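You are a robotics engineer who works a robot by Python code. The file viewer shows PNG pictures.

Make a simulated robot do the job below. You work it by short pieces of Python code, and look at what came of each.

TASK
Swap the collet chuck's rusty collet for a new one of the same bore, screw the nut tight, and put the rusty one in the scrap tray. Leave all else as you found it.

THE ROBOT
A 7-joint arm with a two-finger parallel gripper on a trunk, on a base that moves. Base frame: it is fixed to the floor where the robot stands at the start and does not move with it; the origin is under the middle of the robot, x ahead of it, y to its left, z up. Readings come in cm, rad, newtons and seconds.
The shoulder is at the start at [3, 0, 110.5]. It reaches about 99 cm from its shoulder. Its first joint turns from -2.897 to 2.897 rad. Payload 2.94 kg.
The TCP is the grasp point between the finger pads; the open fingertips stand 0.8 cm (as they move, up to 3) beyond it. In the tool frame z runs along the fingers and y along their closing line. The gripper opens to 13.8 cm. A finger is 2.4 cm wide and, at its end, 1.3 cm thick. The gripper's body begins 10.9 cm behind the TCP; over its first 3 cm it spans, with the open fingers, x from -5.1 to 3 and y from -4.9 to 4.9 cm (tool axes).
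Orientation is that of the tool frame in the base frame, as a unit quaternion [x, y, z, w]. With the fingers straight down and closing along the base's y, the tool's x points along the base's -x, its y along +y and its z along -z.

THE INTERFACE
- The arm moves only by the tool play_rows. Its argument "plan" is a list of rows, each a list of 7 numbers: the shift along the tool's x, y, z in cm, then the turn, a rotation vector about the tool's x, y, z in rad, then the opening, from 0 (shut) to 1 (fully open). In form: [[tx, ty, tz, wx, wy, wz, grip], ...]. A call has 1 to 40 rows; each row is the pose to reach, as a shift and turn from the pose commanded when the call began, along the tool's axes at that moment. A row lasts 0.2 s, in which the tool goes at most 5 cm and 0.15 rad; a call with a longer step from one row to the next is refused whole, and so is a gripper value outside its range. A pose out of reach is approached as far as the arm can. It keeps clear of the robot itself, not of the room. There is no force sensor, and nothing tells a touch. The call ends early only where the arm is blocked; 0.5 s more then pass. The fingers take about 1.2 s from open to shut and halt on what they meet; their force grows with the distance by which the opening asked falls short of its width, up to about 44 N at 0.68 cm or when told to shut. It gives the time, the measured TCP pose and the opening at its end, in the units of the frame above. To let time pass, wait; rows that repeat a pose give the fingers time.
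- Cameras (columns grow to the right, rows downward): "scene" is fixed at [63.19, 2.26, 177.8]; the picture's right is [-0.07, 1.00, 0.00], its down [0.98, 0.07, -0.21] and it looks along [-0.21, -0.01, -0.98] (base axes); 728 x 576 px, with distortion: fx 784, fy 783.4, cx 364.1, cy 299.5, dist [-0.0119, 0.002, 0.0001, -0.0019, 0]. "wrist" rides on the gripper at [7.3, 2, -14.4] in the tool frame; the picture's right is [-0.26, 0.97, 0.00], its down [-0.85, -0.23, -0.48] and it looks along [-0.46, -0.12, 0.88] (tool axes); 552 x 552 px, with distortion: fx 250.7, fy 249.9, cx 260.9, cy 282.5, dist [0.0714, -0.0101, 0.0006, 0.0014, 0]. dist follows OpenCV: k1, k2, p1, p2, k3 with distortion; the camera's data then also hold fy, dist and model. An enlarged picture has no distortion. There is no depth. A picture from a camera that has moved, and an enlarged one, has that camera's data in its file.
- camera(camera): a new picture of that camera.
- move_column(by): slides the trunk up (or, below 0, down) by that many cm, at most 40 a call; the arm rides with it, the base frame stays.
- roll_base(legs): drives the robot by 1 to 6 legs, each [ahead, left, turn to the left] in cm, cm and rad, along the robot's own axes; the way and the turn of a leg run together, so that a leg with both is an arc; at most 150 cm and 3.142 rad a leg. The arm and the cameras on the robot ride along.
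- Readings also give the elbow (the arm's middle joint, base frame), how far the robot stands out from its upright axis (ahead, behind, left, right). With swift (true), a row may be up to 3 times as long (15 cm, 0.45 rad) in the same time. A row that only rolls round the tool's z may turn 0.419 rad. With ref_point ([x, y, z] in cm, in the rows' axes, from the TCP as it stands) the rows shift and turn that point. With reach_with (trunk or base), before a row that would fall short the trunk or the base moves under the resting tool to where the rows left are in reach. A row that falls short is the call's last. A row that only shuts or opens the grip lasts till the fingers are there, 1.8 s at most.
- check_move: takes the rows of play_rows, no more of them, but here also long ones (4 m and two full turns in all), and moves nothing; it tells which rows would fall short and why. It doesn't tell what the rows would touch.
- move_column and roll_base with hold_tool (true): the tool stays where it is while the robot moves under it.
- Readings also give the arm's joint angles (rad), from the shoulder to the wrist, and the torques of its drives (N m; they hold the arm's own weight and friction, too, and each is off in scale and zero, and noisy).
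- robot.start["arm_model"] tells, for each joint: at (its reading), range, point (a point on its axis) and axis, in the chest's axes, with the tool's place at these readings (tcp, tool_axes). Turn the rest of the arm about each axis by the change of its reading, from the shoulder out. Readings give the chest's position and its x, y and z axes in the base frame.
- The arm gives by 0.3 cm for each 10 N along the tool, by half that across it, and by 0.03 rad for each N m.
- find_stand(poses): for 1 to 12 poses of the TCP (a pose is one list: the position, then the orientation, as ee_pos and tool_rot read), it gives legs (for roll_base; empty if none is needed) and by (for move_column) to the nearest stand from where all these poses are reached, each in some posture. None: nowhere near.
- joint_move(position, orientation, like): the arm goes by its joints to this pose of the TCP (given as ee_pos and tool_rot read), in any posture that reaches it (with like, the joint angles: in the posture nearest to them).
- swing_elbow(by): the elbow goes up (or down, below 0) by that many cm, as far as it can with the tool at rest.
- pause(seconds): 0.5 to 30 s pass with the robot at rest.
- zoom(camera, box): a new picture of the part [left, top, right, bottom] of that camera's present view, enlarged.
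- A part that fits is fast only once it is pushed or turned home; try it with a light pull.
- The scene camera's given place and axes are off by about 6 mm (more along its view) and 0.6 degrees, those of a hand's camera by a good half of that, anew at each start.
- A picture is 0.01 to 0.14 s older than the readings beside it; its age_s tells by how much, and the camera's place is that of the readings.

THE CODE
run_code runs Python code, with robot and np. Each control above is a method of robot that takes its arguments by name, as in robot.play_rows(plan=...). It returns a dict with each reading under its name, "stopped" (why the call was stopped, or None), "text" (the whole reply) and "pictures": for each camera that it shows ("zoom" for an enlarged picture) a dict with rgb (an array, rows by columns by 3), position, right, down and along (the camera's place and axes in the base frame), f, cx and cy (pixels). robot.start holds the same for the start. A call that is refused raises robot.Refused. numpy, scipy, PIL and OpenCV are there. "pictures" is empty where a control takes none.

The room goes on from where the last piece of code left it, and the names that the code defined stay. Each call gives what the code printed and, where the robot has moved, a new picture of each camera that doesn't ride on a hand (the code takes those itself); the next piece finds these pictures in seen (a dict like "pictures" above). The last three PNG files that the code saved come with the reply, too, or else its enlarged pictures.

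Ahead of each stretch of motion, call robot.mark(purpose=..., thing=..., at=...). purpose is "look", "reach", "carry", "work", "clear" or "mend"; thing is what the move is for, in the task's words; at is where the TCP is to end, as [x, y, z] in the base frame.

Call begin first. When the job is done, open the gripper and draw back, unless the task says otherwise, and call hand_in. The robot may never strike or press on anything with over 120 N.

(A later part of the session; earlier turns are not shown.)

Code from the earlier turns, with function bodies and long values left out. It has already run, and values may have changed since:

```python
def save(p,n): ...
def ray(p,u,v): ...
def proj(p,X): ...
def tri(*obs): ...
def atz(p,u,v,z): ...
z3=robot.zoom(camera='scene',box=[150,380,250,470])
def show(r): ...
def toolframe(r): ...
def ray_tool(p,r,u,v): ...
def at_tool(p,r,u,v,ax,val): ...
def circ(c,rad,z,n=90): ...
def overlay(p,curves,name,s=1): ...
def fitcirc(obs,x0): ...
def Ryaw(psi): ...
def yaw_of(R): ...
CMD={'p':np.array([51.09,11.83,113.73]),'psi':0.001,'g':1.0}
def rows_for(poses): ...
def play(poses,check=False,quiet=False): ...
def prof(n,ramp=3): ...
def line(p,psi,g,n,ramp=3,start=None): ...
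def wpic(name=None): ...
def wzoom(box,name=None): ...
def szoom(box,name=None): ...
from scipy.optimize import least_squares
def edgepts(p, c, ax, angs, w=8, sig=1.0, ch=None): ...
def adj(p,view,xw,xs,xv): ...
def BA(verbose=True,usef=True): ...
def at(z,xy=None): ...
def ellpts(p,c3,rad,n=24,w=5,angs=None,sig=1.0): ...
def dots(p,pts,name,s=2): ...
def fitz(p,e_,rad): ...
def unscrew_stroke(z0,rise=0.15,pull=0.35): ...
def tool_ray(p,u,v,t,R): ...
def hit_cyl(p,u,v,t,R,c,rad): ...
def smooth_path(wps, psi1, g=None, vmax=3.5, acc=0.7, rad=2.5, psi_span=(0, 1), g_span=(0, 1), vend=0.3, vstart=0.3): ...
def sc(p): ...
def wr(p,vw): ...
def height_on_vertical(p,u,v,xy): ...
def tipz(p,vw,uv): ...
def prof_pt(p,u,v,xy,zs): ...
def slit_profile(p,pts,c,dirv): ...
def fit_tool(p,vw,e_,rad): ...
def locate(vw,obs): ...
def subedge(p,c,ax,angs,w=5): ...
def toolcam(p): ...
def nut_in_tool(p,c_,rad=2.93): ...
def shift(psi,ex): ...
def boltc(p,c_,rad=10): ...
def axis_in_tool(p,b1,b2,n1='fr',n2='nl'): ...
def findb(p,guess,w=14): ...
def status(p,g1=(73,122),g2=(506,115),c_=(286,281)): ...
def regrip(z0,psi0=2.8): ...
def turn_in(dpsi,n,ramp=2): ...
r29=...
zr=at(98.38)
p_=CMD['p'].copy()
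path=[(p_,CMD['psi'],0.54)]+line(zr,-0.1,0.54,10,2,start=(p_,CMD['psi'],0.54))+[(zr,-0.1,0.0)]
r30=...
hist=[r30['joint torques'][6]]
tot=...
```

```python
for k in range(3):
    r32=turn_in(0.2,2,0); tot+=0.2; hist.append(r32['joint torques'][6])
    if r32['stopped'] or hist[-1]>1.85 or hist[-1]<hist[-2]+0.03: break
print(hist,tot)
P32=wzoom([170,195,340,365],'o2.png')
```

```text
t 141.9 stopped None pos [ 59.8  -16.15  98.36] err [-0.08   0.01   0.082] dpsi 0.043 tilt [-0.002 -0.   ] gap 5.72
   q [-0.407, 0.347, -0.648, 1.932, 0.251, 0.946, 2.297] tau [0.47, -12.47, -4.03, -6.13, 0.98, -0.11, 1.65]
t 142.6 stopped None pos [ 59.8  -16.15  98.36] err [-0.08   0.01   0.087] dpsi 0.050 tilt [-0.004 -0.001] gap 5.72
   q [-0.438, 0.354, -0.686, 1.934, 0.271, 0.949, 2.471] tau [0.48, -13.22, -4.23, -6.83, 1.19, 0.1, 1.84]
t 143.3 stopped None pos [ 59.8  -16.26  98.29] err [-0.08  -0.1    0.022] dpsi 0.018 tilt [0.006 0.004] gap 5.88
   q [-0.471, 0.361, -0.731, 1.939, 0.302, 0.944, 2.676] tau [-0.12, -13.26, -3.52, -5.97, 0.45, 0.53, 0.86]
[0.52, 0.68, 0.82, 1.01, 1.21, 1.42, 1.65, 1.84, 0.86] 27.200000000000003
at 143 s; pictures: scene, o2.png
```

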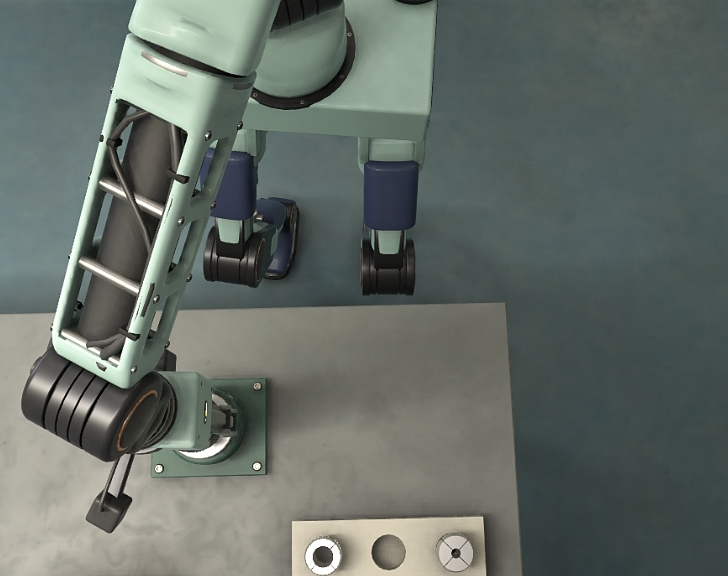

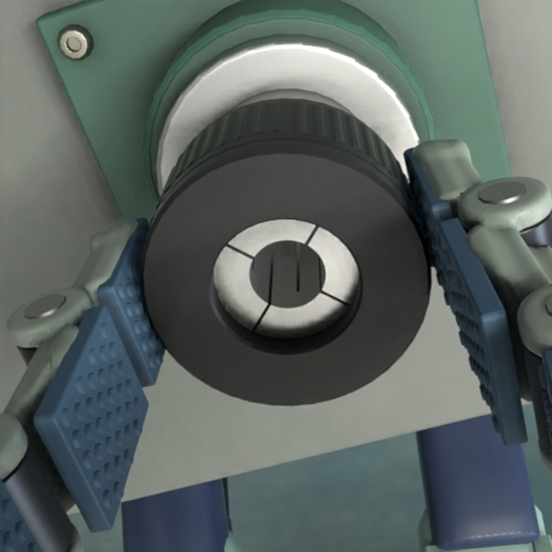

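```python
robot.mark(purpose='clear',thing='nut of the collet chuck',at=[57,-2,113])
r=play([(CMD['p'].copy(),CMD['psi'],0.6)])
path=smooth_path([[*CMD['p'][:2],107.5],at(113,(57,-2))],-2.1,g=1.0,rad=4.0,acc=0.6,psi_span=(0.2,1),g_span=(0.3,1))
r33=play(path)
W33=wpic('w.png');S33=szoom([150,380,250,470],'s.png')
c_=proj(W33,[81.5,-23.6,89])[0];print(c_)
x0=int(np.clip(c_[0]-70,0,412));y0=int(np.clip(c_[1]-70,0,412))
T33=wzoom([x0,y0,x0+140,y0+140],'t.png')
```

```text
t 143.8 stopped None pos [ 59.77 -16.24  98.28] err [-0.11  -0.08   0.012] dpsi 0.000 tilt [-0.     0.004] gap 8.28
   q [-0.471, 0.368, -0.735, 1.932, 0.304, 0.956, 2.691] tau [-0.62, -13.63, -3.28, -6.74, -0.09, -0.16, 0.1]
t 147.0 stopped None pos [ 56.93  -1.87 112.98] err [-0.19  0.09  0.02] dpsi 0.001 tilt [-0.001 -0.003] gap 13.77
   q [-0.702, 0.096, -0.536, 1.751, 0.049, 1.311, 2.253] tau [-0.15, -11.45, -0.88, -8.49, -0.1, 0.0, 0.07]
[497.493 182.615]
at 147 s; pictures: scene, w.png, s.png, t.png
```

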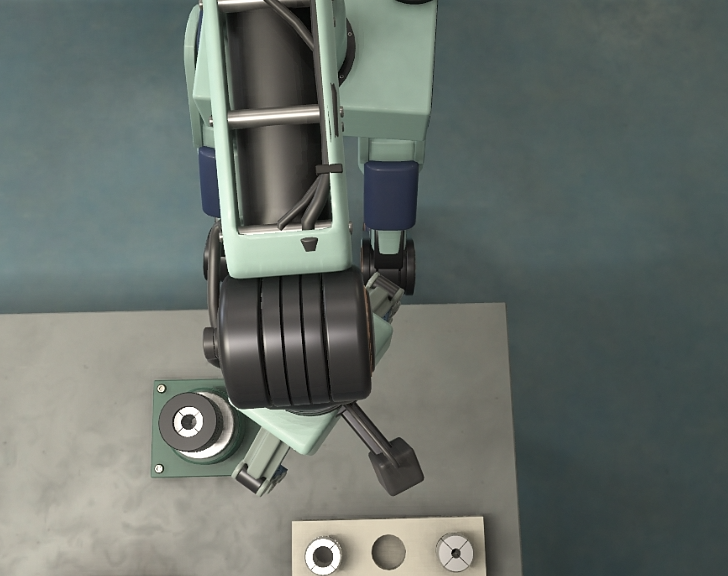

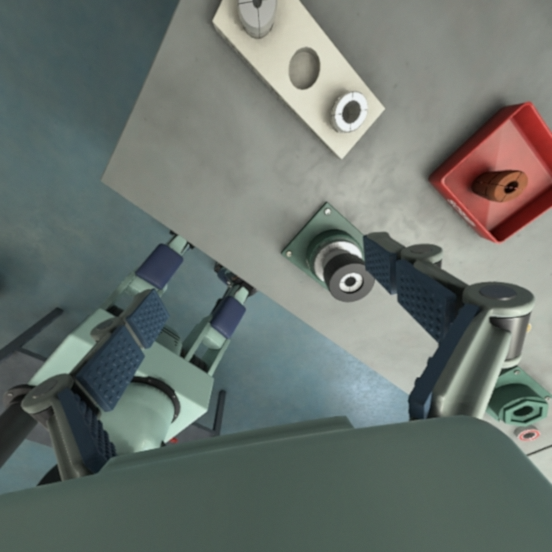

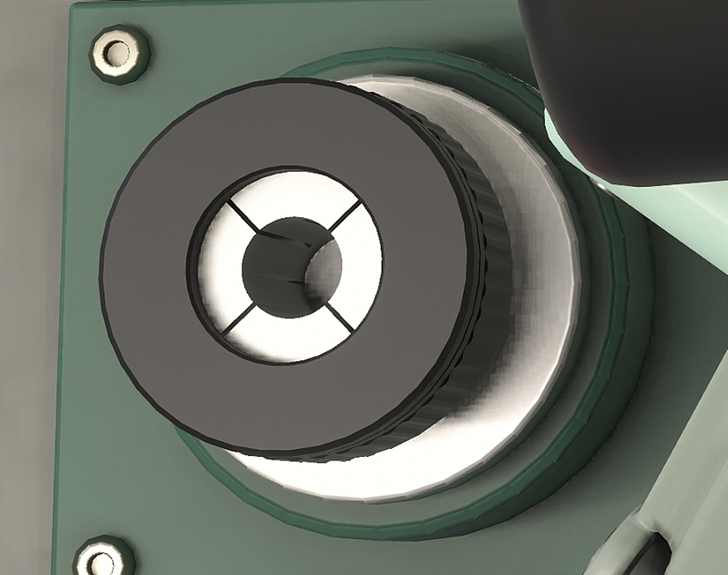

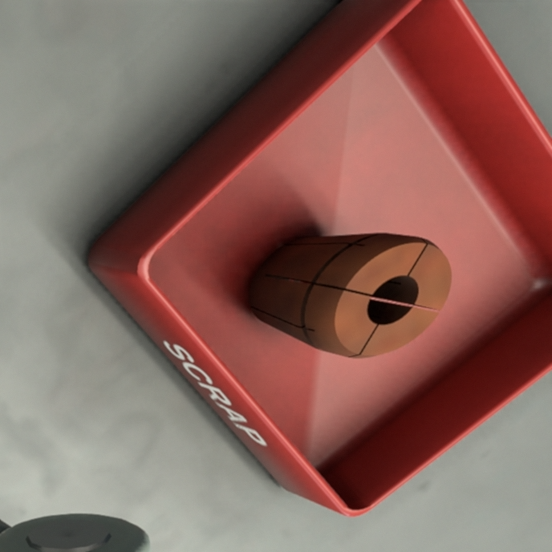

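```python
X1=wzoom([452,355,552,470],'x1.png');X2=wzoom([200,0,400,170],'x2.png')
Z3=z3['pictures']['zoom']
for p in (Z3,S33):
    e_=edgepts(p,(285,265),(186,187),np.arange(110,260,10),w=5)
    s=least_squares(lambda y:np.linalg.norm(e_-y[:2],axis=1)-y[2],[285,265,186],loss='soft_l1');print(s.x)
```

```text
[283.086 268.373 184.641]
[283.51  268.426 184.642]
at 147 s; pictures: x1.png, x2.png
```

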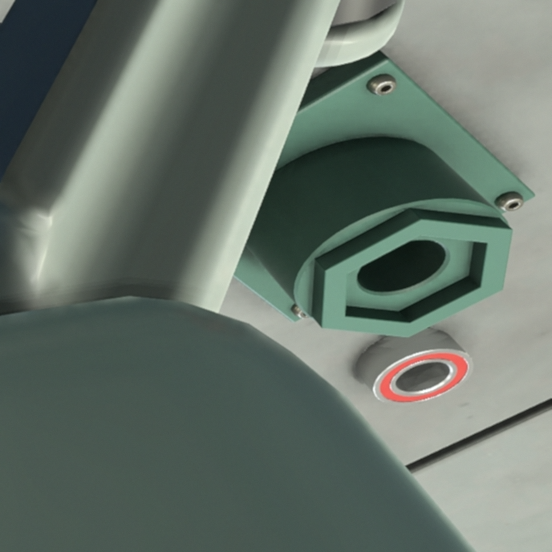

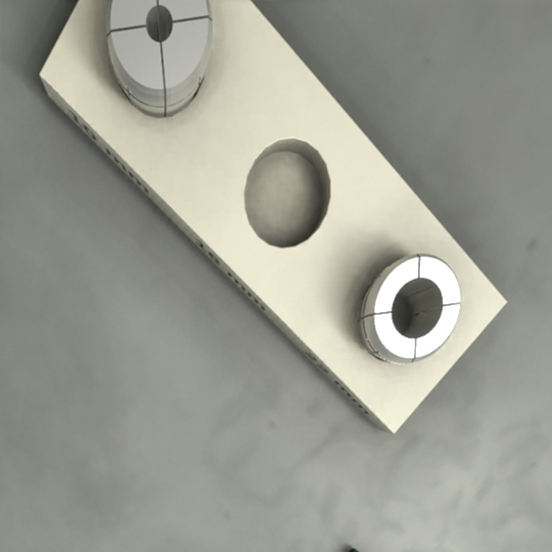

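Request:
hand_in()

```text
Handed in.
```

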